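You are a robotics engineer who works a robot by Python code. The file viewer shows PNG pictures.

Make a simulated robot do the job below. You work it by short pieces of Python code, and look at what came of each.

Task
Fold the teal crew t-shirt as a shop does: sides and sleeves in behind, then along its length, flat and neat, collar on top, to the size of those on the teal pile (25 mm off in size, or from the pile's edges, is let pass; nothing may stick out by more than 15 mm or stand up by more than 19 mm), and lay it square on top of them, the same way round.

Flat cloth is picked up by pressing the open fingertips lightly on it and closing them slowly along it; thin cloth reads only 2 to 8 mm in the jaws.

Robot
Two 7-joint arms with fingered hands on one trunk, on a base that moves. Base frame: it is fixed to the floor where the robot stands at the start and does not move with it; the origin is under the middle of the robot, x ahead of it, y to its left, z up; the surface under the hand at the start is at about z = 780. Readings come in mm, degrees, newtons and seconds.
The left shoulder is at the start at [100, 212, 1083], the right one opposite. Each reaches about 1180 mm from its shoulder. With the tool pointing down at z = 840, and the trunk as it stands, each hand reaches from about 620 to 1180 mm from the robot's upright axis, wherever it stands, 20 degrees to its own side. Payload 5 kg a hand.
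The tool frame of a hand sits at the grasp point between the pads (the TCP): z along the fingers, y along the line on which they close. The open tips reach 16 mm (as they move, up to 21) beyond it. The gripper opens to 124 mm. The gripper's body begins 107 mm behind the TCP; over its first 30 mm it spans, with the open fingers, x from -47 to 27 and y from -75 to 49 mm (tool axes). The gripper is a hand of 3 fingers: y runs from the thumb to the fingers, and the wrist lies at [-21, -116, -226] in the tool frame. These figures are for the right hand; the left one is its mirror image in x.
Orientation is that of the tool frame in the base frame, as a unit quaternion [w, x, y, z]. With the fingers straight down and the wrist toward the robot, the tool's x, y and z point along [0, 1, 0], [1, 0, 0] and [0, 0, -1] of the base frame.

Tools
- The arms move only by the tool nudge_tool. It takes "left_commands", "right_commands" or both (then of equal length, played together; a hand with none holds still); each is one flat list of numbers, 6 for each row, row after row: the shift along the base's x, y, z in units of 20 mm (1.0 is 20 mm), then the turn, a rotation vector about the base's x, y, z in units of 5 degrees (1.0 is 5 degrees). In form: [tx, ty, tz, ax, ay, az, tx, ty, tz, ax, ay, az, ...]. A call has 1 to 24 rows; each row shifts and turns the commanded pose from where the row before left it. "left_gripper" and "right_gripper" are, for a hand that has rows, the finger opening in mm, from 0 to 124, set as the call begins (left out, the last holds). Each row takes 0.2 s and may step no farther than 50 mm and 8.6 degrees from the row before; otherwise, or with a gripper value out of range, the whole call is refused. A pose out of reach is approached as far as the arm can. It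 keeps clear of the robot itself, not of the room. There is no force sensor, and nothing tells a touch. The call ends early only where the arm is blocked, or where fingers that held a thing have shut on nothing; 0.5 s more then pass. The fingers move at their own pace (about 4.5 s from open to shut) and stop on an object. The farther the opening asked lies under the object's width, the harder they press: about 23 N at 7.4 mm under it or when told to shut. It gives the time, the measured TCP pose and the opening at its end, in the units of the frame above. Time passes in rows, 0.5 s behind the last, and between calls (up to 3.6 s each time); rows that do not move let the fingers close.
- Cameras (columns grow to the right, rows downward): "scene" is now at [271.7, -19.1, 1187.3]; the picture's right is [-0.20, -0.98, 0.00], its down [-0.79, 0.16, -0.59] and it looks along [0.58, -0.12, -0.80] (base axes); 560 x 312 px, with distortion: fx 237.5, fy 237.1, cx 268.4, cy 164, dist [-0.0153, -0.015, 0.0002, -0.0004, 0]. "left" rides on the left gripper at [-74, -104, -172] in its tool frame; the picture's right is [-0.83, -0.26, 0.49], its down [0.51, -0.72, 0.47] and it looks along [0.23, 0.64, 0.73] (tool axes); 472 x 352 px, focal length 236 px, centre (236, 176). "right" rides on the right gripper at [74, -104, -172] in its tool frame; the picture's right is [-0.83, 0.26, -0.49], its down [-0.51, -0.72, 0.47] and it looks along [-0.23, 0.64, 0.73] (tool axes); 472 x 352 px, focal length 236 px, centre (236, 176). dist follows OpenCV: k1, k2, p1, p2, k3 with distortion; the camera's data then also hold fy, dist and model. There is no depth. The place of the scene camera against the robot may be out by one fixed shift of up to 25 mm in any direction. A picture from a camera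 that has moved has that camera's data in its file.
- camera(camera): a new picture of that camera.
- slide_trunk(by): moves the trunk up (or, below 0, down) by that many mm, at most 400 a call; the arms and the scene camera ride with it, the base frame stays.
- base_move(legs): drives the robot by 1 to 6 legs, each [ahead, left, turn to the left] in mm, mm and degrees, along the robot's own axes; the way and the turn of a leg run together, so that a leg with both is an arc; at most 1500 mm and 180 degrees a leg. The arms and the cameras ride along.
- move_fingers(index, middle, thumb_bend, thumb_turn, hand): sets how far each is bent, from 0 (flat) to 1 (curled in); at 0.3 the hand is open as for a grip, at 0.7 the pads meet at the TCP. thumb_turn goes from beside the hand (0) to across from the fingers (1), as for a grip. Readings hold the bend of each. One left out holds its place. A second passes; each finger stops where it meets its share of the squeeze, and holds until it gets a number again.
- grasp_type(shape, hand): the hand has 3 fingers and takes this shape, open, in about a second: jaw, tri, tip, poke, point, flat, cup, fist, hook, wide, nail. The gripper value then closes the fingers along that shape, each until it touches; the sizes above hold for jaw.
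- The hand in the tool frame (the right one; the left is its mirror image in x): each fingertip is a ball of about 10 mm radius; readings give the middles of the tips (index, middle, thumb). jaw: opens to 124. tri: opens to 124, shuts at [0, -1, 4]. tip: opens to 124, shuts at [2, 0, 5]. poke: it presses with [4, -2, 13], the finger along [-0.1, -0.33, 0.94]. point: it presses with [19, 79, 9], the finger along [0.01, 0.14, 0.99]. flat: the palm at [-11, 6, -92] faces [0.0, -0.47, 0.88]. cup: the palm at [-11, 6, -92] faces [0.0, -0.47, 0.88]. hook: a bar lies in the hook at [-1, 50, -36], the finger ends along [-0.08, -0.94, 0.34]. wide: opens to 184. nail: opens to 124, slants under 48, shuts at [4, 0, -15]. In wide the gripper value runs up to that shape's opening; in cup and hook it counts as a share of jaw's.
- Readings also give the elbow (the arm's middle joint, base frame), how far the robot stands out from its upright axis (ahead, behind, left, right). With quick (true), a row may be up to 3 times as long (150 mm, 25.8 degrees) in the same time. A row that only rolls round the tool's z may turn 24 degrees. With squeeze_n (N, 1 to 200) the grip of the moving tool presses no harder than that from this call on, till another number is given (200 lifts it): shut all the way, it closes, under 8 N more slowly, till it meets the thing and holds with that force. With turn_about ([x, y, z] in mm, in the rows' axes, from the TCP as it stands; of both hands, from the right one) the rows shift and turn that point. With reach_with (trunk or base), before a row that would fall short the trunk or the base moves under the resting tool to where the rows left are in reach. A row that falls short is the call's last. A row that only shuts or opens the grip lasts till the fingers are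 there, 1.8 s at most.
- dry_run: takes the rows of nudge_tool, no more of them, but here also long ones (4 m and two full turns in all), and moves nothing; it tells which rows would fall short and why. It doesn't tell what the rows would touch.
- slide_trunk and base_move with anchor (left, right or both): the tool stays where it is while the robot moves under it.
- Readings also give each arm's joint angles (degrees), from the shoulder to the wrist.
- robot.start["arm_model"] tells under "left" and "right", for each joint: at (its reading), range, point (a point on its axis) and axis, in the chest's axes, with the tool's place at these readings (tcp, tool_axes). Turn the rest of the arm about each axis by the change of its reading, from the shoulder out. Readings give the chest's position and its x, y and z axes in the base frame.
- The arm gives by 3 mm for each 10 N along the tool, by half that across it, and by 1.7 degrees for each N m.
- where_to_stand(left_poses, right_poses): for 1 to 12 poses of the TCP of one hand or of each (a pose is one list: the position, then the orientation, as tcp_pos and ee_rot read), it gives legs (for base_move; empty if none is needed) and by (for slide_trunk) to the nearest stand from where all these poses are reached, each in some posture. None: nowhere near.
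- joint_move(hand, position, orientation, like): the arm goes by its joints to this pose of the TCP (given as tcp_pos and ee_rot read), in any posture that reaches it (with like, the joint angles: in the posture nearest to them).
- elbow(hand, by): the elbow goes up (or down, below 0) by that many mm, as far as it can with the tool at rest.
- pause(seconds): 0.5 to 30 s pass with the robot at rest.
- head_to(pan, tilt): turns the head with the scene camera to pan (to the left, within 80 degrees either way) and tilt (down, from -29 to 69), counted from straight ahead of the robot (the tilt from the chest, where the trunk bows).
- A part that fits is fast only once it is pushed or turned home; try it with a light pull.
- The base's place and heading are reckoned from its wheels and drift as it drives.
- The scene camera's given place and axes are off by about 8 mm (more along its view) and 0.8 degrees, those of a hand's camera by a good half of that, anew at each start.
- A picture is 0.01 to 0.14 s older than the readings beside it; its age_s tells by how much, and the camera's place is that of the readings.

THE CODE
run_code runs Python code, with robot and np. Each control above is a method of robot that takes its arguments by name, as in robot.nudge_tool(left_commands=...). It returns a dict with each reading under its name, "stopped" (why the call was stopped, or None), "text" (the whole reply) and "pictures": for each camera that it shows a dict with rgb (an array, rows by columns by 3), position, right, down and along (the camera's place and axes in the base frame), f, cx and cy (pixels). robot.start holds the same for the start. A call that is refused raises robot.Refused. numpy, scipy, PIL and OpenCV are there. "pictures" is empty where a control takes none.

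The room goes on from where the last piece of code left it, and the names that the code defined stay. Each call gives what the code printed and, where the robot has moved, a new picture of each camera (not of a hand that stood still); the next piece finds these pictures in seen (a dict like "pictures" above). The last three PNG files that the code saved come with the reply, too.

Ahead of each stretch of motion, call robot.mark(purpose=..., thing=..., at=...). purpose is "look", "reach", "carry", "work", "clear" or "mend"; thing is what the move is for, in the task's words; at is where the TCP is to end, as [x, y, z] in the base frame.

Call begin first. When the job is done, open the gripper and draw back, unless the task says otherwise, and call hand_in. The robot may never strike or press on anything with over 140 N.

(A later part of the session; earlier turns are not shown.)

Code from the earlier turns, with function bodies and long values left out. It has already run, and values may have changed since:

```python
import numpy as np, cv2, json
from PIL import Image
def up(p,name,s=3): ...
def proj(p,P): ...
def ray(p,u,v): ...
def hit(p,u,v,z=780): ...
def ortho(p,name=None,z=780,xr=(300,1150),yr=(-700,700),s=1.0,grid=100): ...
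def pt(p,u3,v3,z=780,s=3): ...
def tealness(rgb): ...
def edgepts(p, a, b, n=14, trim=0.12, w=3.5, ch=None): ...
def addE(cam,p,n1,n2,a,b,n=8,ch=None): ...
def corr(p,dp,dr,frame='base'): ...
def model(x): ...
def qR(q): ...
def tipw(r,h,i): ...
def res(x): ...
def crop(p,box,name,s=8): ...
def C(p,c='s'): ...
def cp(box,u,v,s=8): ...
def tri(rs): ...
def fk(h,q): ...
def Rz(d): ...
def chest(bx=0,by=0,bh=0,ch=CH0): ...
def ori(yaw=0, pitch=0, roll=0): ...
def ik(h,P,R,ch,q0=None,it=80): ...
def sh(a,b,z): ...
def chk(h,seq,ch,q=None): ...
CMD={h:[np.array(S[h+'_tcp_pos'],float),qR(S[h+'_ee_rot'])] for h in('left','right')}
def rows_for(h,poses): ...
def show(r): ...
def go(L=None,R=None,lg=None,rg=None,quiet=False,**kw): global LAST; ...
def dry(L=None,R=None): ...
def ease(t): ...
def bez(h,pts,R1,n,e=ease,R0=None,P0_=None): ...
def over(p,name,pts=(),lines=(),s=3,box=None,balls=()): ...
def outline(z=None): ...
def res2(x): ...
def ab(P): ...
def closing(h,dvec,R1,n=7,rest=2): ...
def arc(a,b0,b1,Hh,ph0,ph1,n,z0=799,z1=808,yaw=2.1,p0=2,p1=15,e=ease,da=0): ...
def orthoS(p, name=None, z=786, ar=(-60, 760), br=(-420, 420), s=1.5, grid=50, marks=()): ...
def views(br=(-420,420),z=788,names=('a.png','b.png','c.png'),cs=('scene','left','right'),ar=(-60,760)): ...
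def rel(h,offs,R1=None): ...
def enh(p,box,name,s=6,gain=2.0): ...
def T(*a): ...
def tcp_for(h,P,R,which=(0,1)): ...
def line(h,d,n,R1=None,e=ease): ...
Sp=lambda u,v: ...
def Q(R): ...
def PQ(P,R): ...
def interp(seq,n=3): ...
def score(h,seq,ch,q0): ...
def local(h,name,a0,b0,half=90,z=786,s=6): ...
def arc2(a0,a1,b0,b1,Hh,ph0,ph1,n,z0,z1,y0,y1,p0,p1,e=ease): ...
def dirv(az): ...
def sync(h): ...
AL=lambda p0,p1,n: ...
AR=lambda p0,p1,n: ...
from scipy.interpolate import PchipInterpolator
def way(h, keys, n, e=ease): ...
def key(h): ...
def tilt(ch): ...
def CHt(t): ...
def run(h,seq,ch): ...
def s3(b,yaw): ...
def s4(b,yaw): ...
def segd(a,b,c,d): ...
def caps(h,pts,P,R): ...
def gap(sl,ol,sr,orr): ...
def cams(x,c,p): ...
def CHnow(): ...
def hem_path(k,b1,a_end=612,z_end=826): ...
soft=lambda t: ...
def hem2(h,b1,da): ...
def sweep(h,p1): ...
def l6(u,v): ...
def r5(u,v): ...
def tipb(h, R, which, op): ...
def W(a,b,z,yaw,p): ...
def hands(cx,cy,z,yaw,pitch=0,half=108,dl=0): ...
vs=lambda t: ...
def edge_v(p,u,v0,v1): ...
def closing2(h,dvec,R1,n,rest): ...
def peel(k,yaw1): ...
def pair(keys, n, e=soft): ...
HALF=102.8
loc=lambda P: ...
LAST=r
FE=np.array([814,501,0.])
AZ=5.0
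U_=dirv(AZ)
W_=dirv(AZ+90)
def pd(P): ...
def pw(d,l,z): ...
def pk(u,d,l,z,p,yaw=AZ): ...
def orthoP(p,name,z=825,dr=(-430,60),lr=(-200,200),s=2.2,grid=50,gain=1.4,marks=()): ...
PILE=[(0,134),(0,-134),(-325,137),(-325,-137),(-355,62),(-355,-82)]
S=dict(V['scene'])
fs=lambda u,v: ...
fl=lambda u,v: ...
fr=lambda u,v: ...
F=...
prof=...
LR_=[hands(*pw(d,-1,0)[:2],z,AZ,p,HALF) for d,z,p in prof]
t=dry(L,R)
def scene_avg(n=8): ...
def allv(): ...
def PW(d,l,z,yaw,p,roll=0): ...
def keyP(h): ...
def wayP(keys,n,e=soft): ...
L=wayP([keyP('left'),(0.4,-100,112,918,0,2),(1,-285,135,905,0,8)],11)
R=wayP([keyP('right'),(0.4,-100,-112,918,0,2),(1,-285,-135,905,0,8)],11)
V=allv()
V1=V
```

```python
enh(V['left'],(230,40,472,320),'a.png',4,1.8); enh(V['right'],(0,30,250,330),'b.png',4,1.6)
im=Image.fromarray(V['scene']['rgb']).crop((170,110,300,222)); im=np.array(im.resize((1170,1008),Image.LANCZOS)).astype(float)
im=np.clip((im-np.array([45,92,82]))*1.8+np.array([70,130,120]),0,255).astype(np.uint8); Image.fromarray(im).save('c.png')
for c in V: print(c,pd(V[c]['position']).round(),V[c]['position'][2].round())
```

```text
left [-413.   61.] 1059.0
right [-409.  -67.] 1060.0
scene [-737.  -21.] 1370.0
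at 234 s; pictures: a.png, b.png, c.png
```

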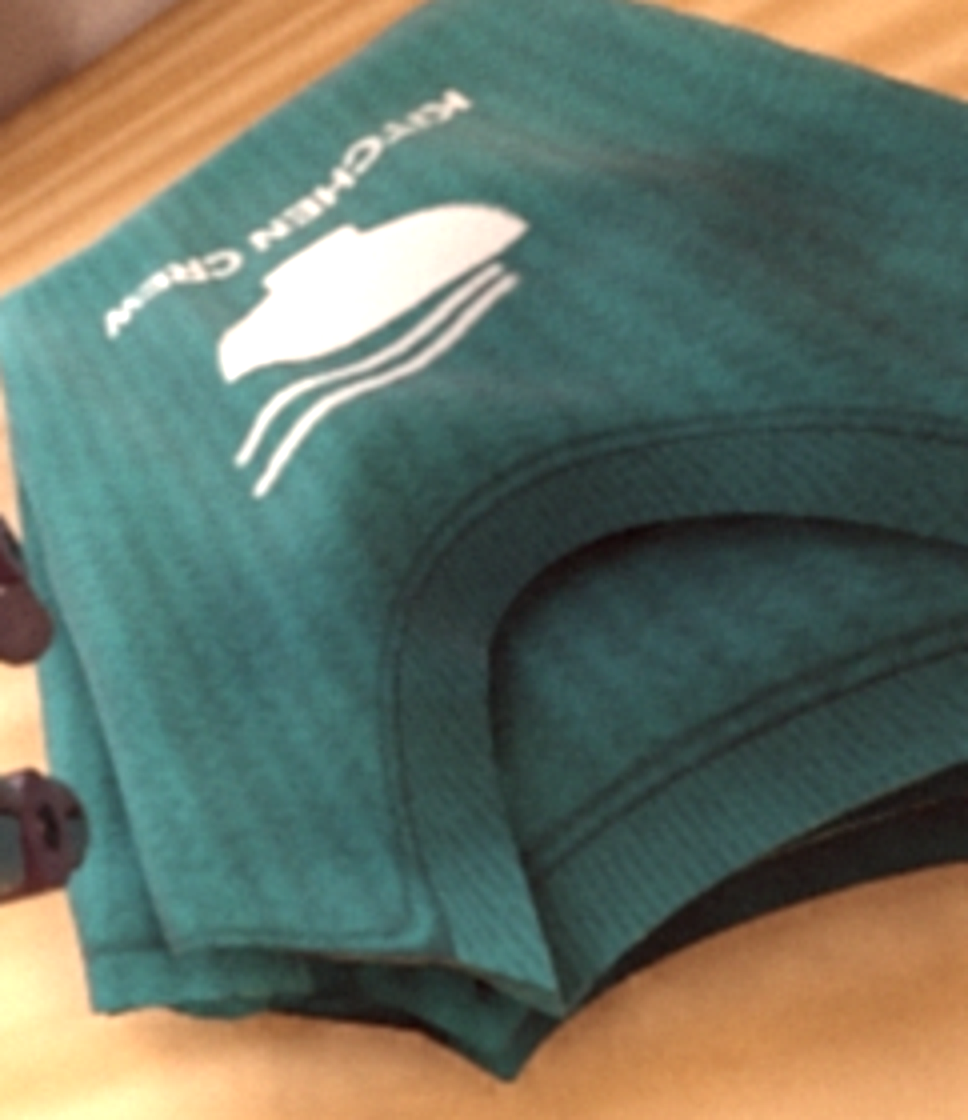

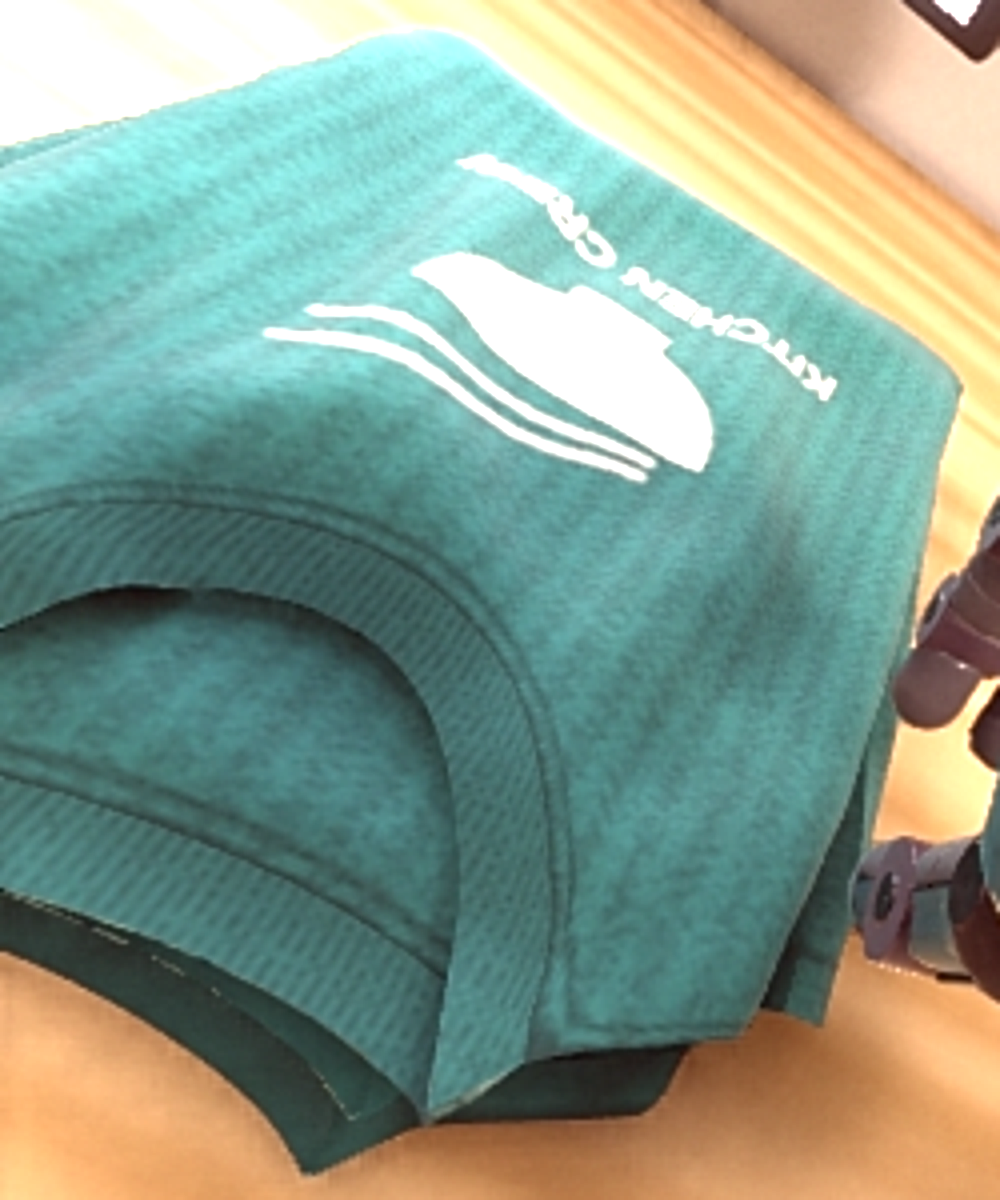

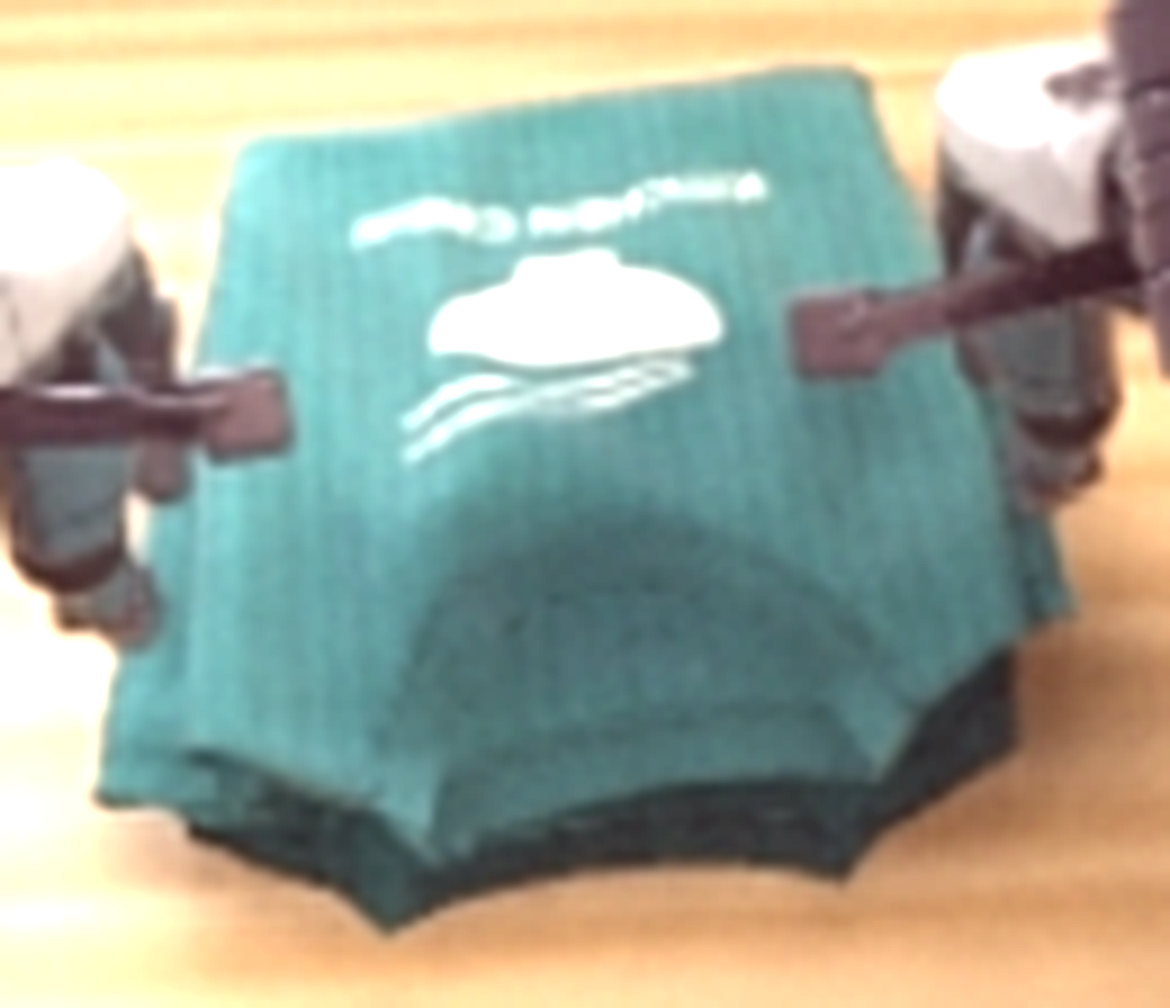

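```python
fs=lambda u,v:(170+(u+.5)/9-.5,110+(v+.5)/9-.5); fl=lambda u,v:(230+(u+.5)/4-.5,40+(v+.5)/4-.5); fr=lambda u,v:((u+.5)/4-.5,30+(v+.5)/4-.5)
F={'footL':((518,262),(263,280),(577,285)),'footR':((615,252),(353,226),(672,340)),'bowlL':((430,350),(228,383),(412,268)),'bowlR':((724,333),(528,226),(702,472)),
'st1L':((405,425),(238,465),(308,310)),'st2L':((408,460),(257,496),(265,332)),'st2R':((693,374),(517,278),(646,478)),
'neckL':((440,862),(565,1008),None),'neckR':((880,775),None,(425,1118)),'shL':((190,748),(172,950),None),'shR':((1022,632),None,(745,1038)),
'hemL':((97,800),(95,1010),None),'hemR':((1073,608),None,(823,1026)),'pileTipL':((393,935),(510,1080),None),'pileTipR':((845,880),None,(305,1175)),'pileShR':((1017,748),None,(648,1112))}
for k,(s,l,r_) in F.items():
    o=[(V[c],f(*x)) for c,f,x in(('scene',fs,s),('left',fl,l),('right',fr,r_)) if x]
    P,e=tri(o); txt=''
    if l and r_: P2,e2=tri(o[1:]); txt=f'   hands only {pd(P2).round()} {P2[2]:.0f}'
    print(k,pd(P).round(),P[2].round(),e,txt)
```

```text
footL [-91.  20.] 828.0 [[0.4, 0.7], [-0.2, 0.8], [1.2, -2.0]]    hands only [-94.  19.] 829
footR [-89. -18.] 828.0 [[0.6, 0.5], [-0.7, 0.3], [0.2, -1.3]]    hands only [-91. -19.] 827
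bowlL [-147.   53.] 839.0 [[0.4, 0.6], [-0.3, 0.7], [0.9, -1.9]]    hands only [-149.   52.] 840
bowlR [-149.  -55.] 832.0 [[0.7, 0.8], [-0.1, 0.5], [0.3, -2.7]]    hands only [-148.  -57.] 829
st1L [-178.   63.] 832.0 [[0.3, 0.8], [0.2, 0.7], [1.4, -2.8]]    hands only [-180.   63.] 831
st2L [-198.   63.] 834.0 [[0.1, 0.7], [0.5, 0.6], [1.3, -2.5]]    hands only [-198.   63.] 833
st2R [-165.  -41.] 830.0 [[0.6, 0.5], [-0.1, 0.4], [0.1, -2.0]]    hands only [-164.  -42.] 827
neckL [-353.   60.] 817.0 [[-0.7, 0.3], [1.9, -1.7]] 
neckR [-358.  -79.] 839.0 [[0.5, -0.0], [-1.7, -0.9]] 
shL [-326.  127.] 855.0 [[-0.6, -0.1], [1.8, -0.3]] 
shR [-333. -126.] 868.0 [[0.1, -0.1], [-0.5, -0.0]] 
hemL [-320.  161.] 828.0 [[-0.4, -0.1], [1.0, 0.0]] 
hemR [-322. -145.] 862.0 [[-0.1, 0.0], [0.1, -0.0]] 
pileTipL [-355.   79.] 783.0 [[-0.7, 0.2], [1.6, -1.1]] 
pileTipR [-365.  -67.] 794.0 [[0.4, 0.0], [-1.2, -0.8]] 
pileShR [-335. -127.] 812.0 [[0.1, -0.1], [-0.5, -0.1]]
at 234 s; pictures: none, as the robot has not moved
```

```python
def TH(h,d,l,zb,yaw,p,op):
    Rm=ori(AZ+yaw,p); return (pw(d,l,zb)-tipb(h,Rm,'t',op),Rm)
def keyT(h,u,d,l,zb,yaw,p,op):
    P,_=TH(h,d,l,zb,yaw,p,op); return (u,*pd(P),P[2],yaw,p)
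L=wayP([keyP('left'),(0.5,-285,142,900,-45,22),keyT('left',1,-283,163,846,-90,38,55)],16,vs)
R=wayP([keyP('right'),(0.5,-282,-140,900,45,22),keyT('right',1,-278,-160,846,90,38,55)],16,vs)
print(dry(L,R))
print(dry(L+[TH('left',-283,150,810,-90,38,55),TH('left',-283,90,817,-90,38,55)],R+[TH('right',-278,-150,810,90,38,55),TH('right',-278,-100,817,90,38,55)]))
chk('left',[L[7],L[-1]],CHnow(),LAST['left_joint angles']); chk('right',[R[7],R[-1]],CHnow(),LAST['right_joint angles']); print(LAST['left_elbow'],LAST['right_elbow'])
```

```text
every row is in reach
left fingertips at the last pose, as now bent (base frame): [[512.0, 588.0, 891.0], [536.0, 590.0, 891.0], [518.0, 628.0, 862.0]]
right fingertips at the last pose, as now bent (base frame): [[540.0, 363.0, 893.0], [563.0, 366.0, 893.0], [551.0, 325.0, 864.0]]
every row is in reach
left fingertips at the last pose, as now bent (base frame): [[519.0, 515.0, 862.0], [543.0, 517.0, 862.0], [524.0, 555.0, 833.0]]
right fingertips at the last pose, as now bent (base frame): [[534.0, 423.0, 864.0], [557.0, 426.0, 864.0], [546.0, 385.0, 835.0]]
left [518. 618. 900.] err 0 0 [ 122.   59. -120.  117.   24.  -14.   62.] elb [ 117. 1059. 1249.]
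left [520. 612. 882.] err 0 0 [ 116.   50. -121.   88.    7.   51.   61.] elb [ 184. 1014. 1219.]
right [545. 337. 900.] err 0 0 [ 120.   63. -117.  118.   30.  -14.   55.] elb [ 219. -168. 1238.]
right [549. 344. 882.] err 0 0 [ 118.   51. -124.   88.   10.   51.   59.] elb [ 290. -103. 1229.]
[206.0, 994.1, 1282.1] [292.0, -100.1, 1251.8]
at 234 s; pictures: scene
```

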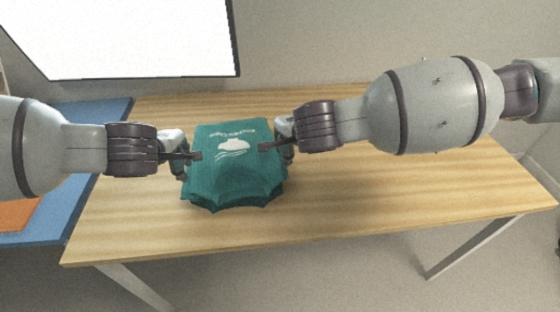

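```python
robot.mark(purpose='mend',thing='tuck the spread hem flaps of the teal t-shirt back in',at=list(L[-1][0]))
r=go(L,R,lg=55,rg=55); print(r['left_joint angles'],r['right_joint angles'])
V=allv(); V2=V
Image.fromarray(V['left']['rgb']).resize((1180,880),Image.BICUBIC).save('a.png'); Image.fromarray(V['right']['rgb']).resize((1180,880),Image.BICUBIC).save('b.png')
for c in V: print(c,pd(V[c]['position']).round(),V[c]['position'][2].round())
```

```text
left [519.8 610.9 880.9] dev [-0.4 -0.8 -1.3] rot [ 0.2 -0.1  0.3] w 52.4 tips [[-8.8, 37.1, 5.2], [16.4, 36.7, 5.4], [0.0, -37.6, 4.3]] tipz [889.5 889.2 844.4]
right [548.6 342.5 882.9] dev [-0.  -1.9  0.7] rot [ 0.5 -0.1  0.4] w 53.4 tips [[8.0, 36.5, 4.2], [-15.4, 37.1, 5.7], [-0.5, -37.7, 3.2]] tipz [892.3 891.6 846.9]
t 237.7 stopped None chest [-107.3, 424.7, 1247.7] base [-157.2, 421.4, 6.0]
[117.7, 49.5, -122.4, 88.6, 8.1, 50.1, 60.6] [119.7, 51.0, -125.7, 88.0, 11.1, 52.1, 58.1]
left [-359.  323.] 951.0
right [-346. -320.] 953.0
scene [-737.  -21.] 1366.0
at 238 s; pictures: scene, right, left, a.png, b.png
```

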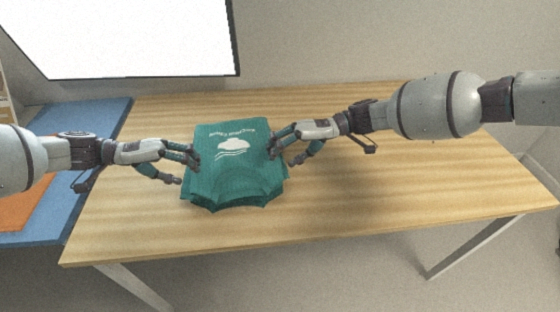

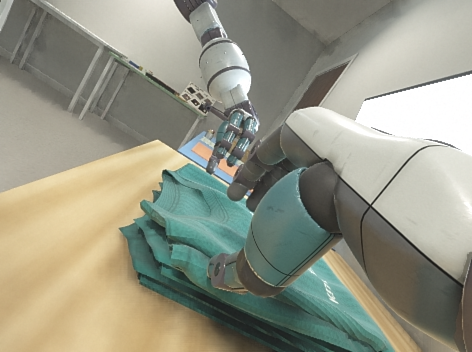

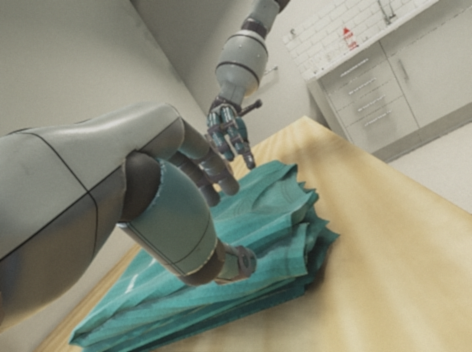

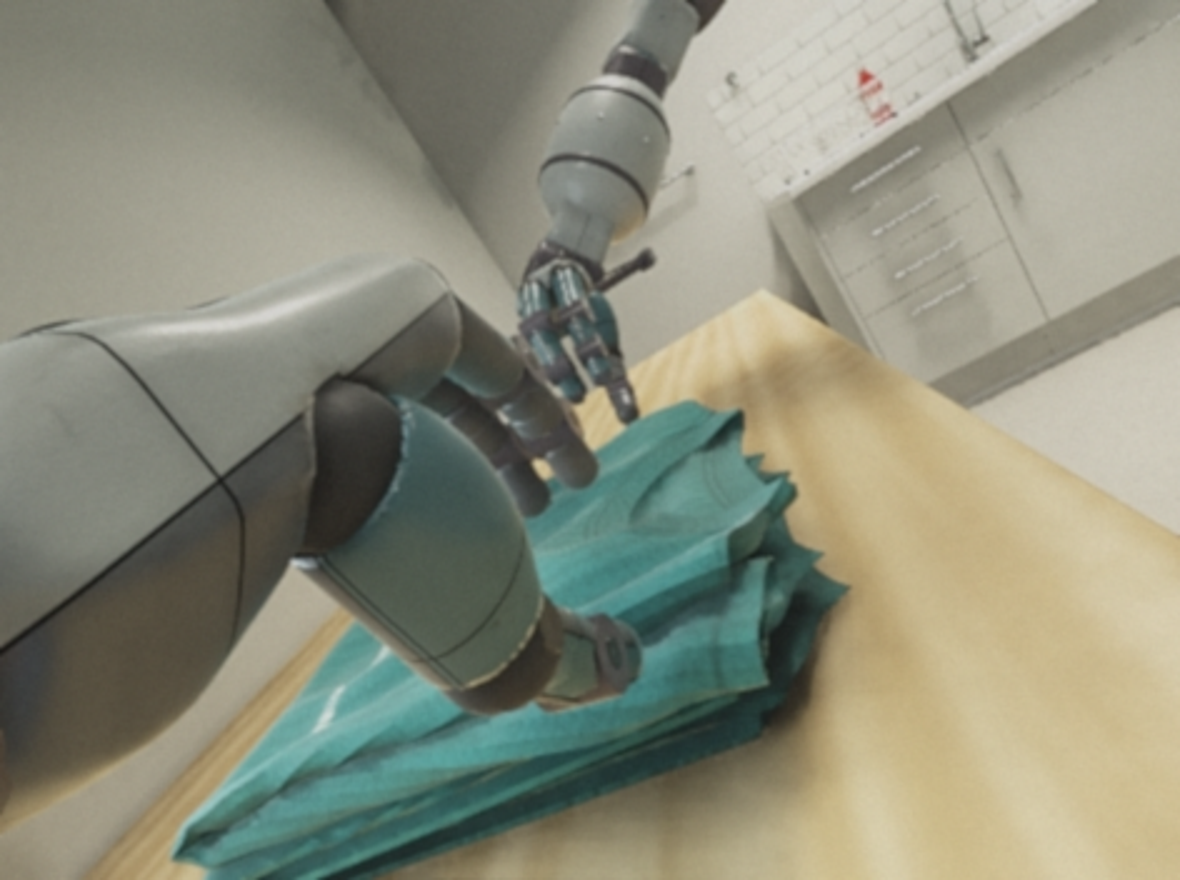

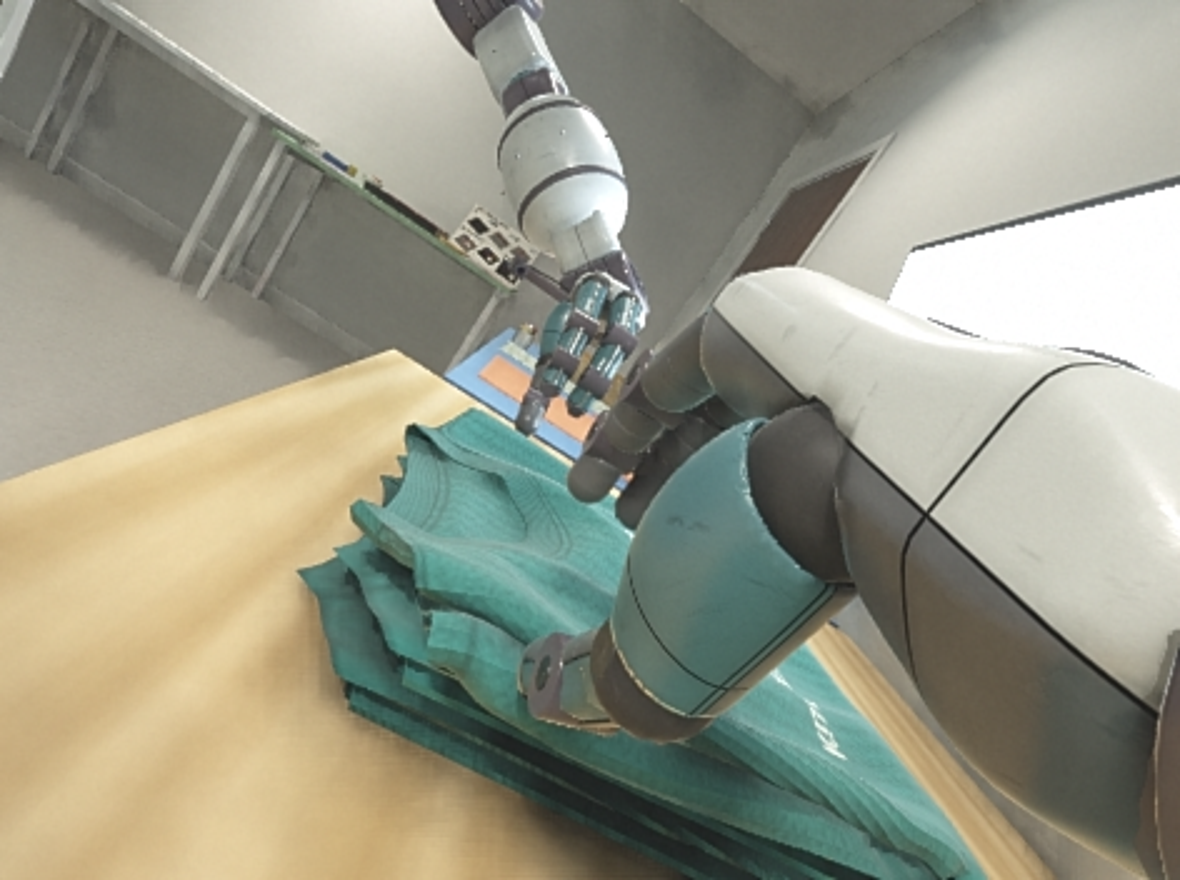

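```python
def sideP(p,name,l,dr=(-380,-160),zr=(775,885),s=5.5,flip=False,gain=1.5):
    ds=np.arange(dr[0],dr[1],1/s); zs=np.arange(zr[1],zr[0],-1/s)
    if flip: ds=ds[::-1]
    Z,D=np.meshgrid(zs,ds,indexing='ij'); Wd=FE+D.reshape(-1,1)*U_+l*W_; Wd[:,2]=Z.ravel(); uv=proj(p,Wd).astype(np.float32)
    im=cv2.remap(np.ascontiguousarray(p['rgb']),uv[:,0].reshape(D.shape),uv[:,1].reshape(D.shape),cv2.INTER_CUBIC).astype(float)
    im=np.clip((im-90)*gain+110,0,255).astype(np.uint8); o=im.copy(); X=lambda d:int(((dr[1]-d) if flip else (d-dr[0]))*s)
    for z in range(780,zr[1],10): cv2.line(o,(0,int((zr[1]-z)*s)),(o.shape[1],int((zr[1]-z)*s)),(255,0,0),1)
    for d in range(dr[0],dr[1],20): cv2.line(o,(X(d),0),(X(d),o.shape[0]),(255,0,0),1)
    im=cv2.addWeighted(im,.85,o,.15,0)
    for z in range(780,zr[1],10): cv2.putText(im,str(z),(2,int((zr[1]-z)*s)-2),0,.45,(255,0,255),1)
    for d in range(dr[0],dr[1],20): cv2.putText(im,str(d),(X(d)+2,12),0,.45,(255,0,255),1)
    Image.fromarray(im).save(name)
sideP(V['left'],'a.png',140,flip=True); sideP(V['right'],'b.png',-140)
g=lambda u,v:((u+.5)/2.5-.5,(v+.5)/2.5-.5)
for k,c,a,b in(('hemL','left',fl(95,1010),g(767,683)),('shL','left',fl(172,950),g(727,548)),('neckL','left',fl(565,1008),g(787,475)),('flapL end','left',fl(262,1015),g(767,560)),('pileTipL','left',fl(510,1080),g(849,588)),
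               ('hemR','right',fr(823,1026),g(430,660)),('shR','right',fr(745,1038),g(416,585)),('neckR','right',fr(425,1118),g(352,508)),('pileTipR','right',fr(305,1175),g(298,571)),('pileShR','right',fr(648,1112),g(343,680))):
    P,e=tri([(V1[c],a),(V[c],b)]); print(k,pd(P).round(),P[2].round(),e)
```

```text
hemL [-320.  164.] 824.0 [[0.6, 2.0], [-2.6, 0.2]]
shL [-327.  129.] 853.0 [[0.9, 2.4], [-2.4, 0.2]]
neckL [-360.   62.] 837.0 [[0.4, 0.8], [-0.5, 0.1]]
flapL end [-338.  119.] 836.0 [[-0.2, -0.5], [0.4, -0.1]]
pileTipL [-357.   81.] 785.0 [[0.6, 1.3], [-1.1, 0.2]]
hemR [-310. -154.] 837.0 [[0.4, -1.2], [-1.5, -0.1]]
shR [-323. -134.] 846.0 [[0.4, -1.1], [-1.1, -0.1]]
neckR [-357.  -81.] 834.0 [[0.4, -0.9], [-0.6, -0.2]]
pileTipR [-363.  -68.] 788.0 [[0.6, -1.3], [-0.9, -0.2]]
pileShR [-328. -131.] 798.0 [[1.1, -3.1], [-3.3, -0.4]]
at 238 s; pictures: a.png, b.png
```

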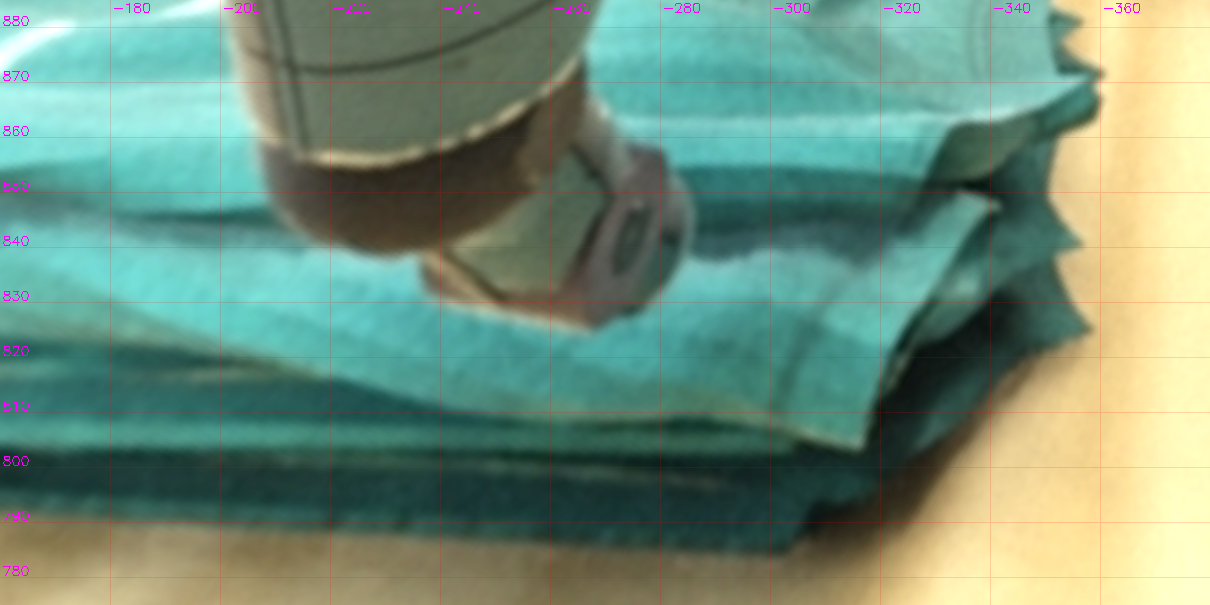

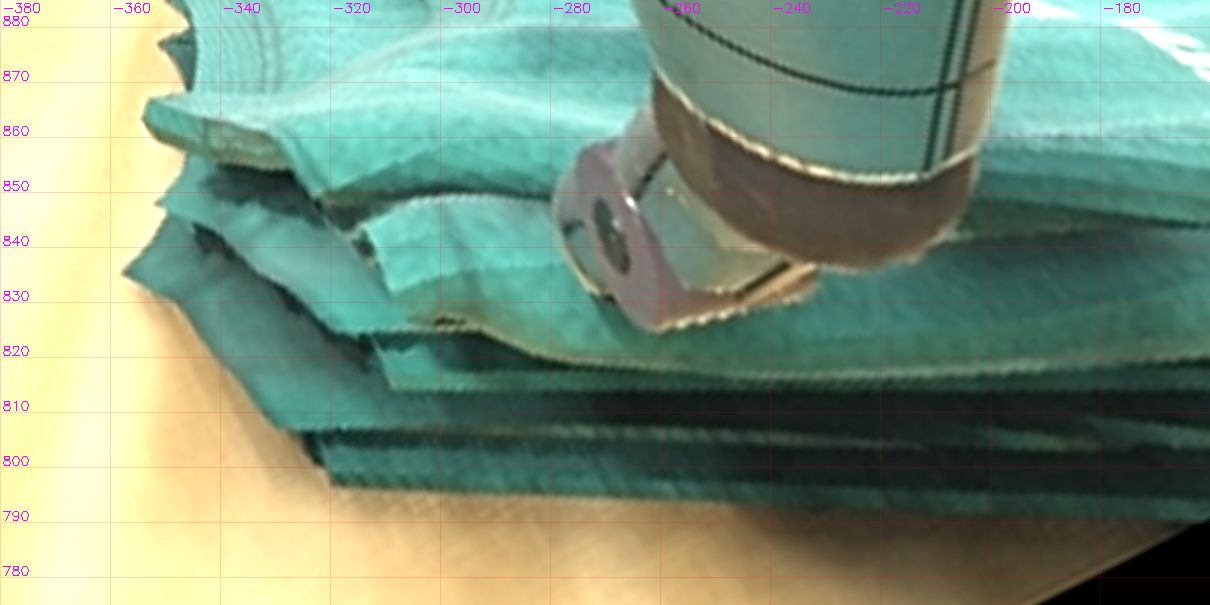

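```python
R=wayP([keyP('right'),(0.45,-345,-70,905,58,41),keyT('right',1,-392,40,838,20,45,55)],14,vs)
t=dry(None,R); print(t); assert 'every row' in t
robot.mark(purpose='mend',thing='left hem flap of the teal t-shirt',at=list(R[-1][0]))
r=go(None,R); print(r['right_joint angles'],r['right_elbow'])
V=allv(); V3=V
Image.fromarray(V['right']['rgb']).resize((1180,880),Image.BICUBIC).save('b.png')
for c in V: print(c,pd(V[c]['position']).round(),V[c]['position'][2].round())
def frontP(p,name,d,lr=(-190,190),zr=(775,900),s=3.2,gain=1.5,off=110):
    ls=np.arange(lr[1],lr[0],-1/s); zs=np.arange(zr[1],zr[0],-1/s)
    Z,Lm=np.meshgrid(zs,ls,indexing='ij'); Wd=FE+d*U_+Lm.reshape(-1,1)*W_; Wd[:,2]=Z.ravel(); uv=proj(p,Wd).astype(np.float32)
    im=cv2.remap(np.ascontiguousarray(p['rgb']),uv[:,0].reshape(Z.shape),uv[:,1].reshape(Z.shape),cv2.INTER_CUBIC).astype(float)
    im=np.clip((im-80)*gain+off,0,255).astype(np.uint8); o=im.copy(); X=lambda l:int((lr[1]-l)*s)
    for z in range(780,zr[1],20): cv2.line(o,(0,int((zr[1]-z)*s)),(o.shape[1],int((zr[1]-z)*s)),(255,0,0),1)
    for l in range(lr[0]//20*20,lr[1],20): cv2.line(o,(X(l),0),(X(l),o.shape[0]),(255,0,0),1)
    im=cv2.addWeighted(im,.88,o,.12,0)
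    for z in range(780,zr[1],20): cv2.putText(im,str(z),(2,int((zr[1]-z)*s)-2),0,.45,(255,0,255),1)
    for l in range(lr[0]//20*20,lr[1],20): cv2.putText(im,str(l),(X(l)+2,12),0,.4,(255,0,255),1)
    Image.fromarray(im).save(name)
frontP(V['right'],'a.png',-328,lr=(0,190),s=6)
```

```text
every row is in reach
right fingertips at the last pose, as now bent (base frame): [[466.0, 535.0, 900.0], [475.0, 514.0, 900.0], [420.0, 505.0, 848.0]]
left [519.4 611.4 880.8] dev [-0.8 -0.3 -1.4] rot [ 0.3 -0.1  0.3] w 52.4 tips [[-8.8, 37.1, 5.2], [16.4, 36.7, 5.4], [0.0, -37.6, 4.3]] tipz [889.4 889.  844.4]
right [442.4 514.7 877.4] dev [ 0.9 -2.   0.1] rot [ 0.2 -0.1 -0.2] w 53.4 tips [[8.0, 36.5, 4.2], [-15.4, 37.1, 5.7], [-0.5, -37.7, 3.2]] tipz [890.3 889.6 838.4]
t 241.7 stopped None chest [-107.8, 425.1, 1249.0] base [-157.2, 421.5, 6.0]
[24.4, 16.3, -33.1, 130.6, -20.5, -42.4, 30.1] [-48.9, 102.0, 773.9]
left [-359.  324.] 951.0
right [-573.   45.] 926.0
scene [-737.  -20.] 1368.0
at 242 s; pictures: scene, right, b.png, a.png
```

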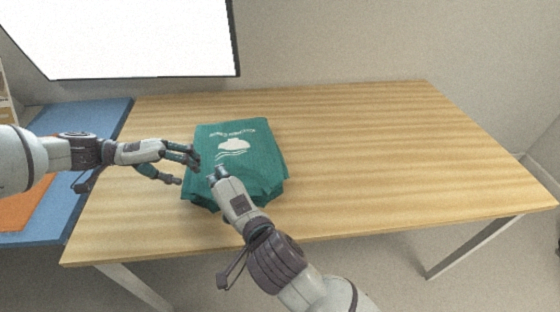

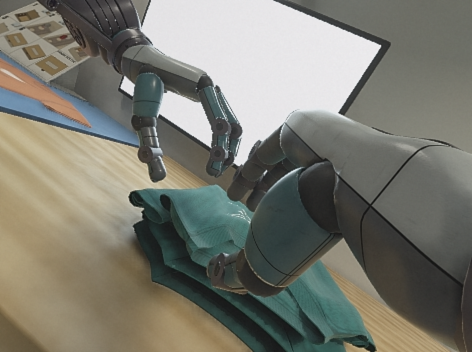

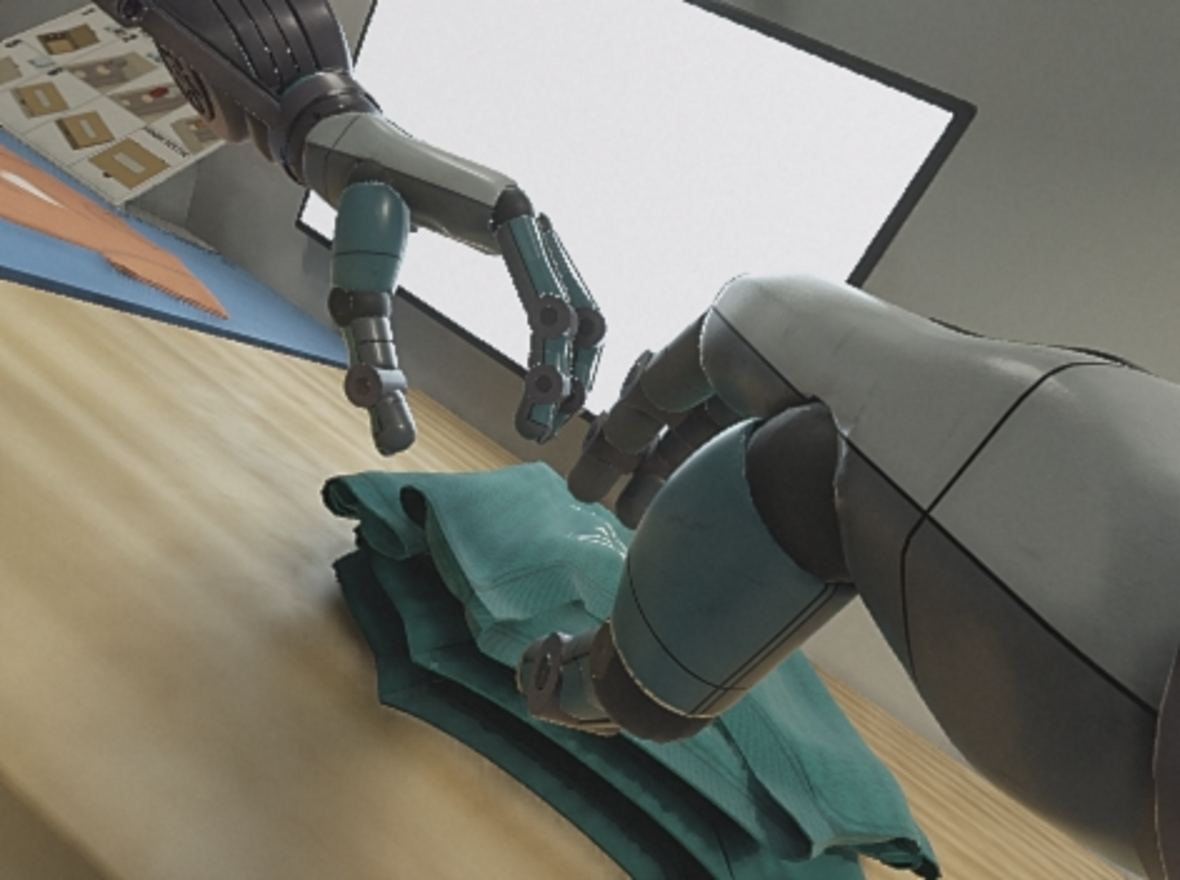

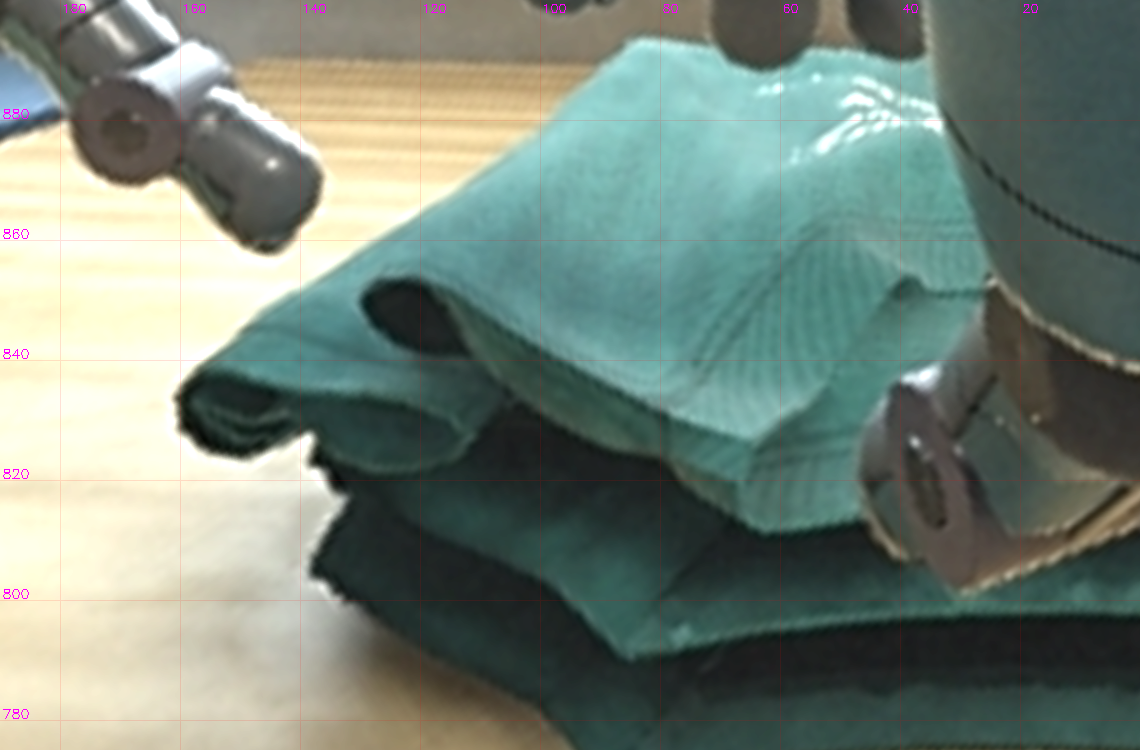

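```python
def avg(c,n=10):
    ps=[robot.camera(camera=c)['pictures'][c] for _ in range(n)]
    S=dict(C(ps[-1],{'scene':'s','left':'L','right':'R'}[c])); S['f32']=np.mean([p['rgb'].astype(float) for p in ps],0); S['rgb']=S['f32'].round().astype(np.uint8); return S
def bright(S,box,name,s=8,gam=0.55,rot=0):
    a=S['f32'][box[1]:box[3],box[0]:box[2]]; a=cv2.resize(a.astype(np.float32),None,fx=s,fy=s,interpolation=cv2.INTER_LANCZOS4)
    a=np.clip((a-8)/150,0,1)**gam*255; Image.fromarray(a.astype(np.uint8)).rotate(rot,Image.BICUBIC).save(name)
SR=avg('right'); SL=avg('left')
bright(SR,(115,170,245,300),'a.png',9,rot=28); bright(SR,(250,262,390,352),'b.png',8); bright(SL,(255,175,350,305),'c.png',8)
```

```text
at 242 s; pictures: a.png, b.png, c.png
```

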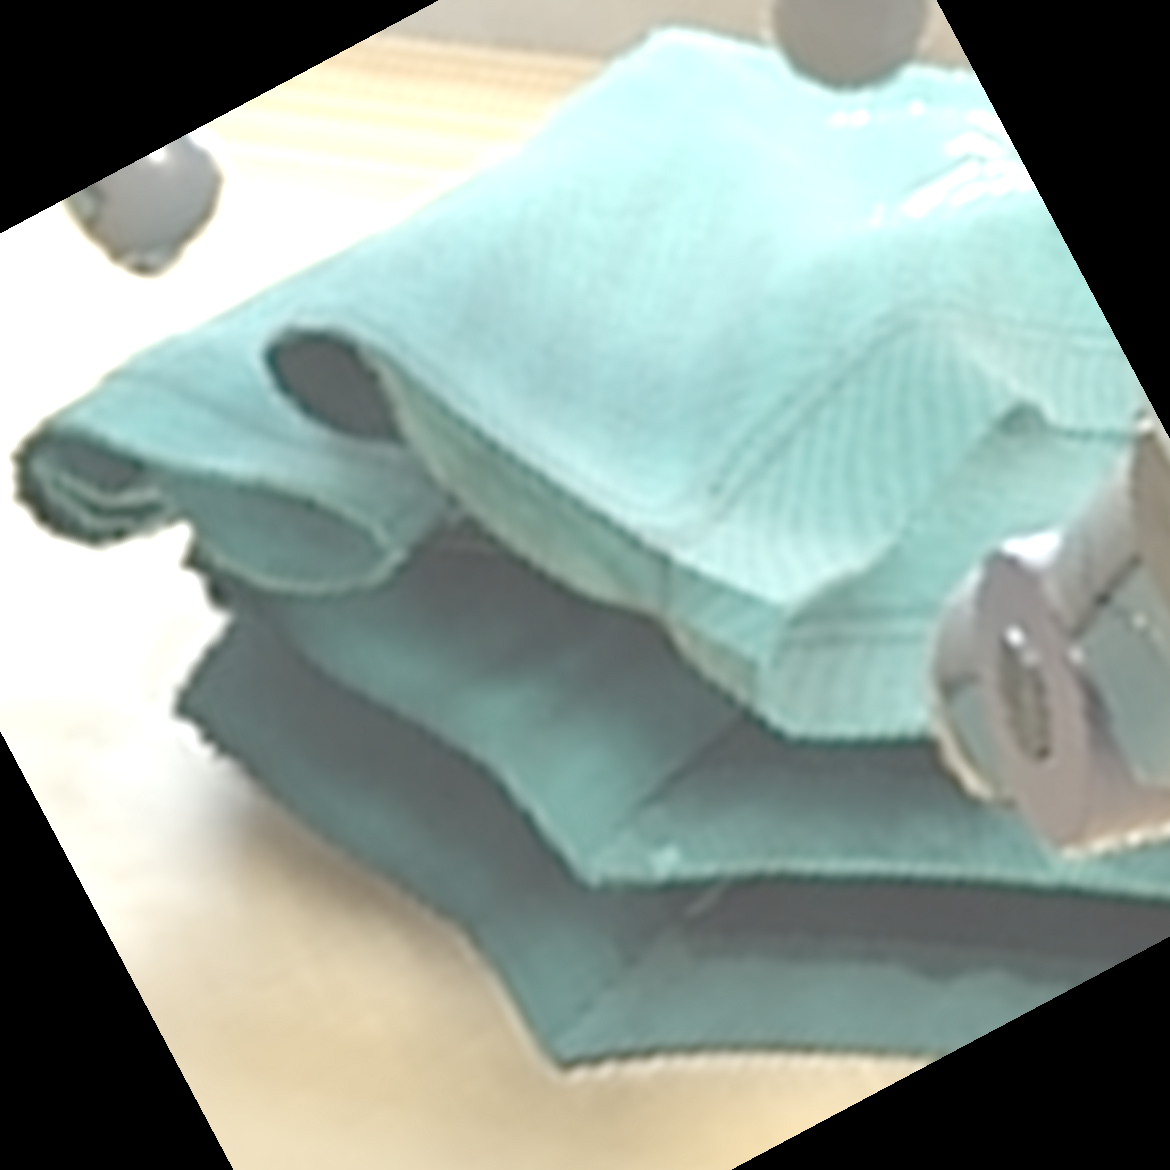

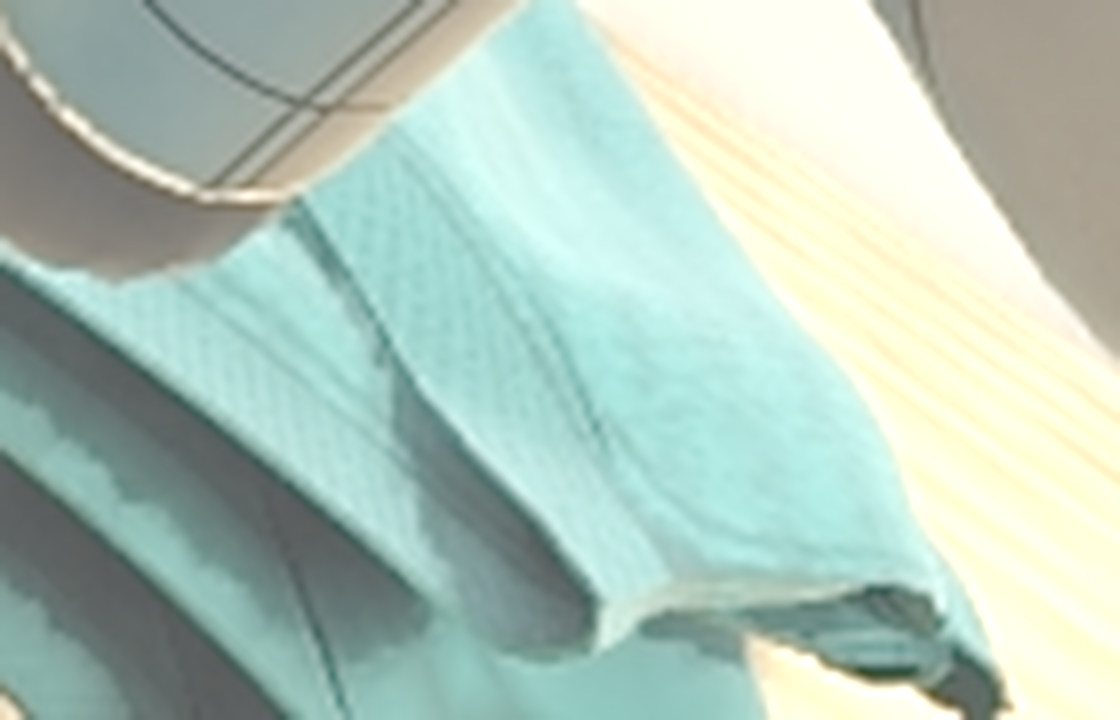

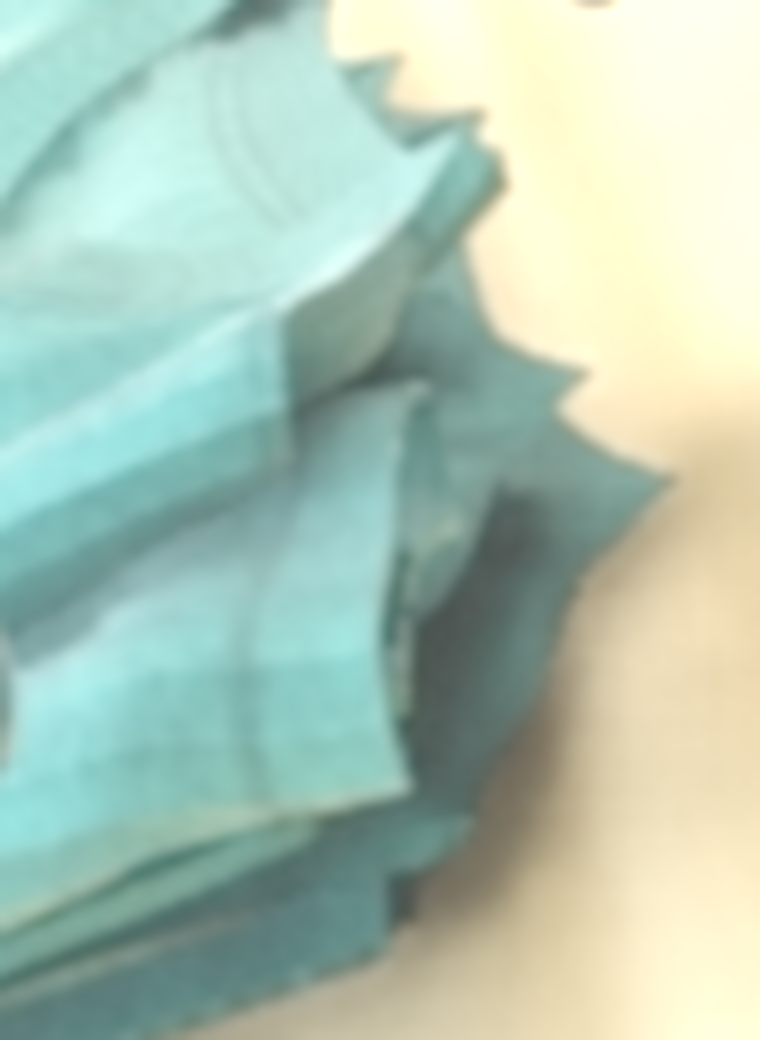

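```python
prof=[(-287,160,840),(-291,156,834),(-294,151,829),(-295,145,826.5),(-295,138,826),(-295,131,826),(-295,124,826),(-295,118,826)]
L=[TH('left',d,l,z+1.3,-90,38,55) for d,l,z in prof]
assert 'every row' in dry(L,None)
robot.mark(purpose='mend',thing='tuck the left hem flap of the teal t-shirt back in',at=list(L[-1][0]))
r=go(L,None)
SR=avg('right',5); frontP(SR,'a.png',-328,lr=(0,190),s=6,gain=1.8,off=130)
SL=avg('left',3); bright(SL,(170,160,370,320),'b.png',6,0.8)
```

```text
left [510.4 565.3 862. ] dev [-1.8 -0.6 -1.5] rot [ 0.4 -0.   0.2] w 55.9 tips [[-8.8, 37.1, 5.2], [16.4, 36.7, 5.4], [-1.0, -37.4, 2.4]] tipz [870.5 870.1 827.3]
right [442.2 514.7 877.8] dev [ 0.7 -2.   0.5] rot [ 0.1 -0.2 -0.1] w 53.4 tips [[8.0, 36.5, 4.2], [-15.4, 37.1, 5.7], [-0.5, -37.7, 3.2]] tipz [890.7 890.1 838.8]
t 243.8 stopped None chest [-107.8, 425.1, 1248.9] base [-157.2, 421.4, 6.0]
at 244 s; pictures: scene, left, a.png, b.png
```

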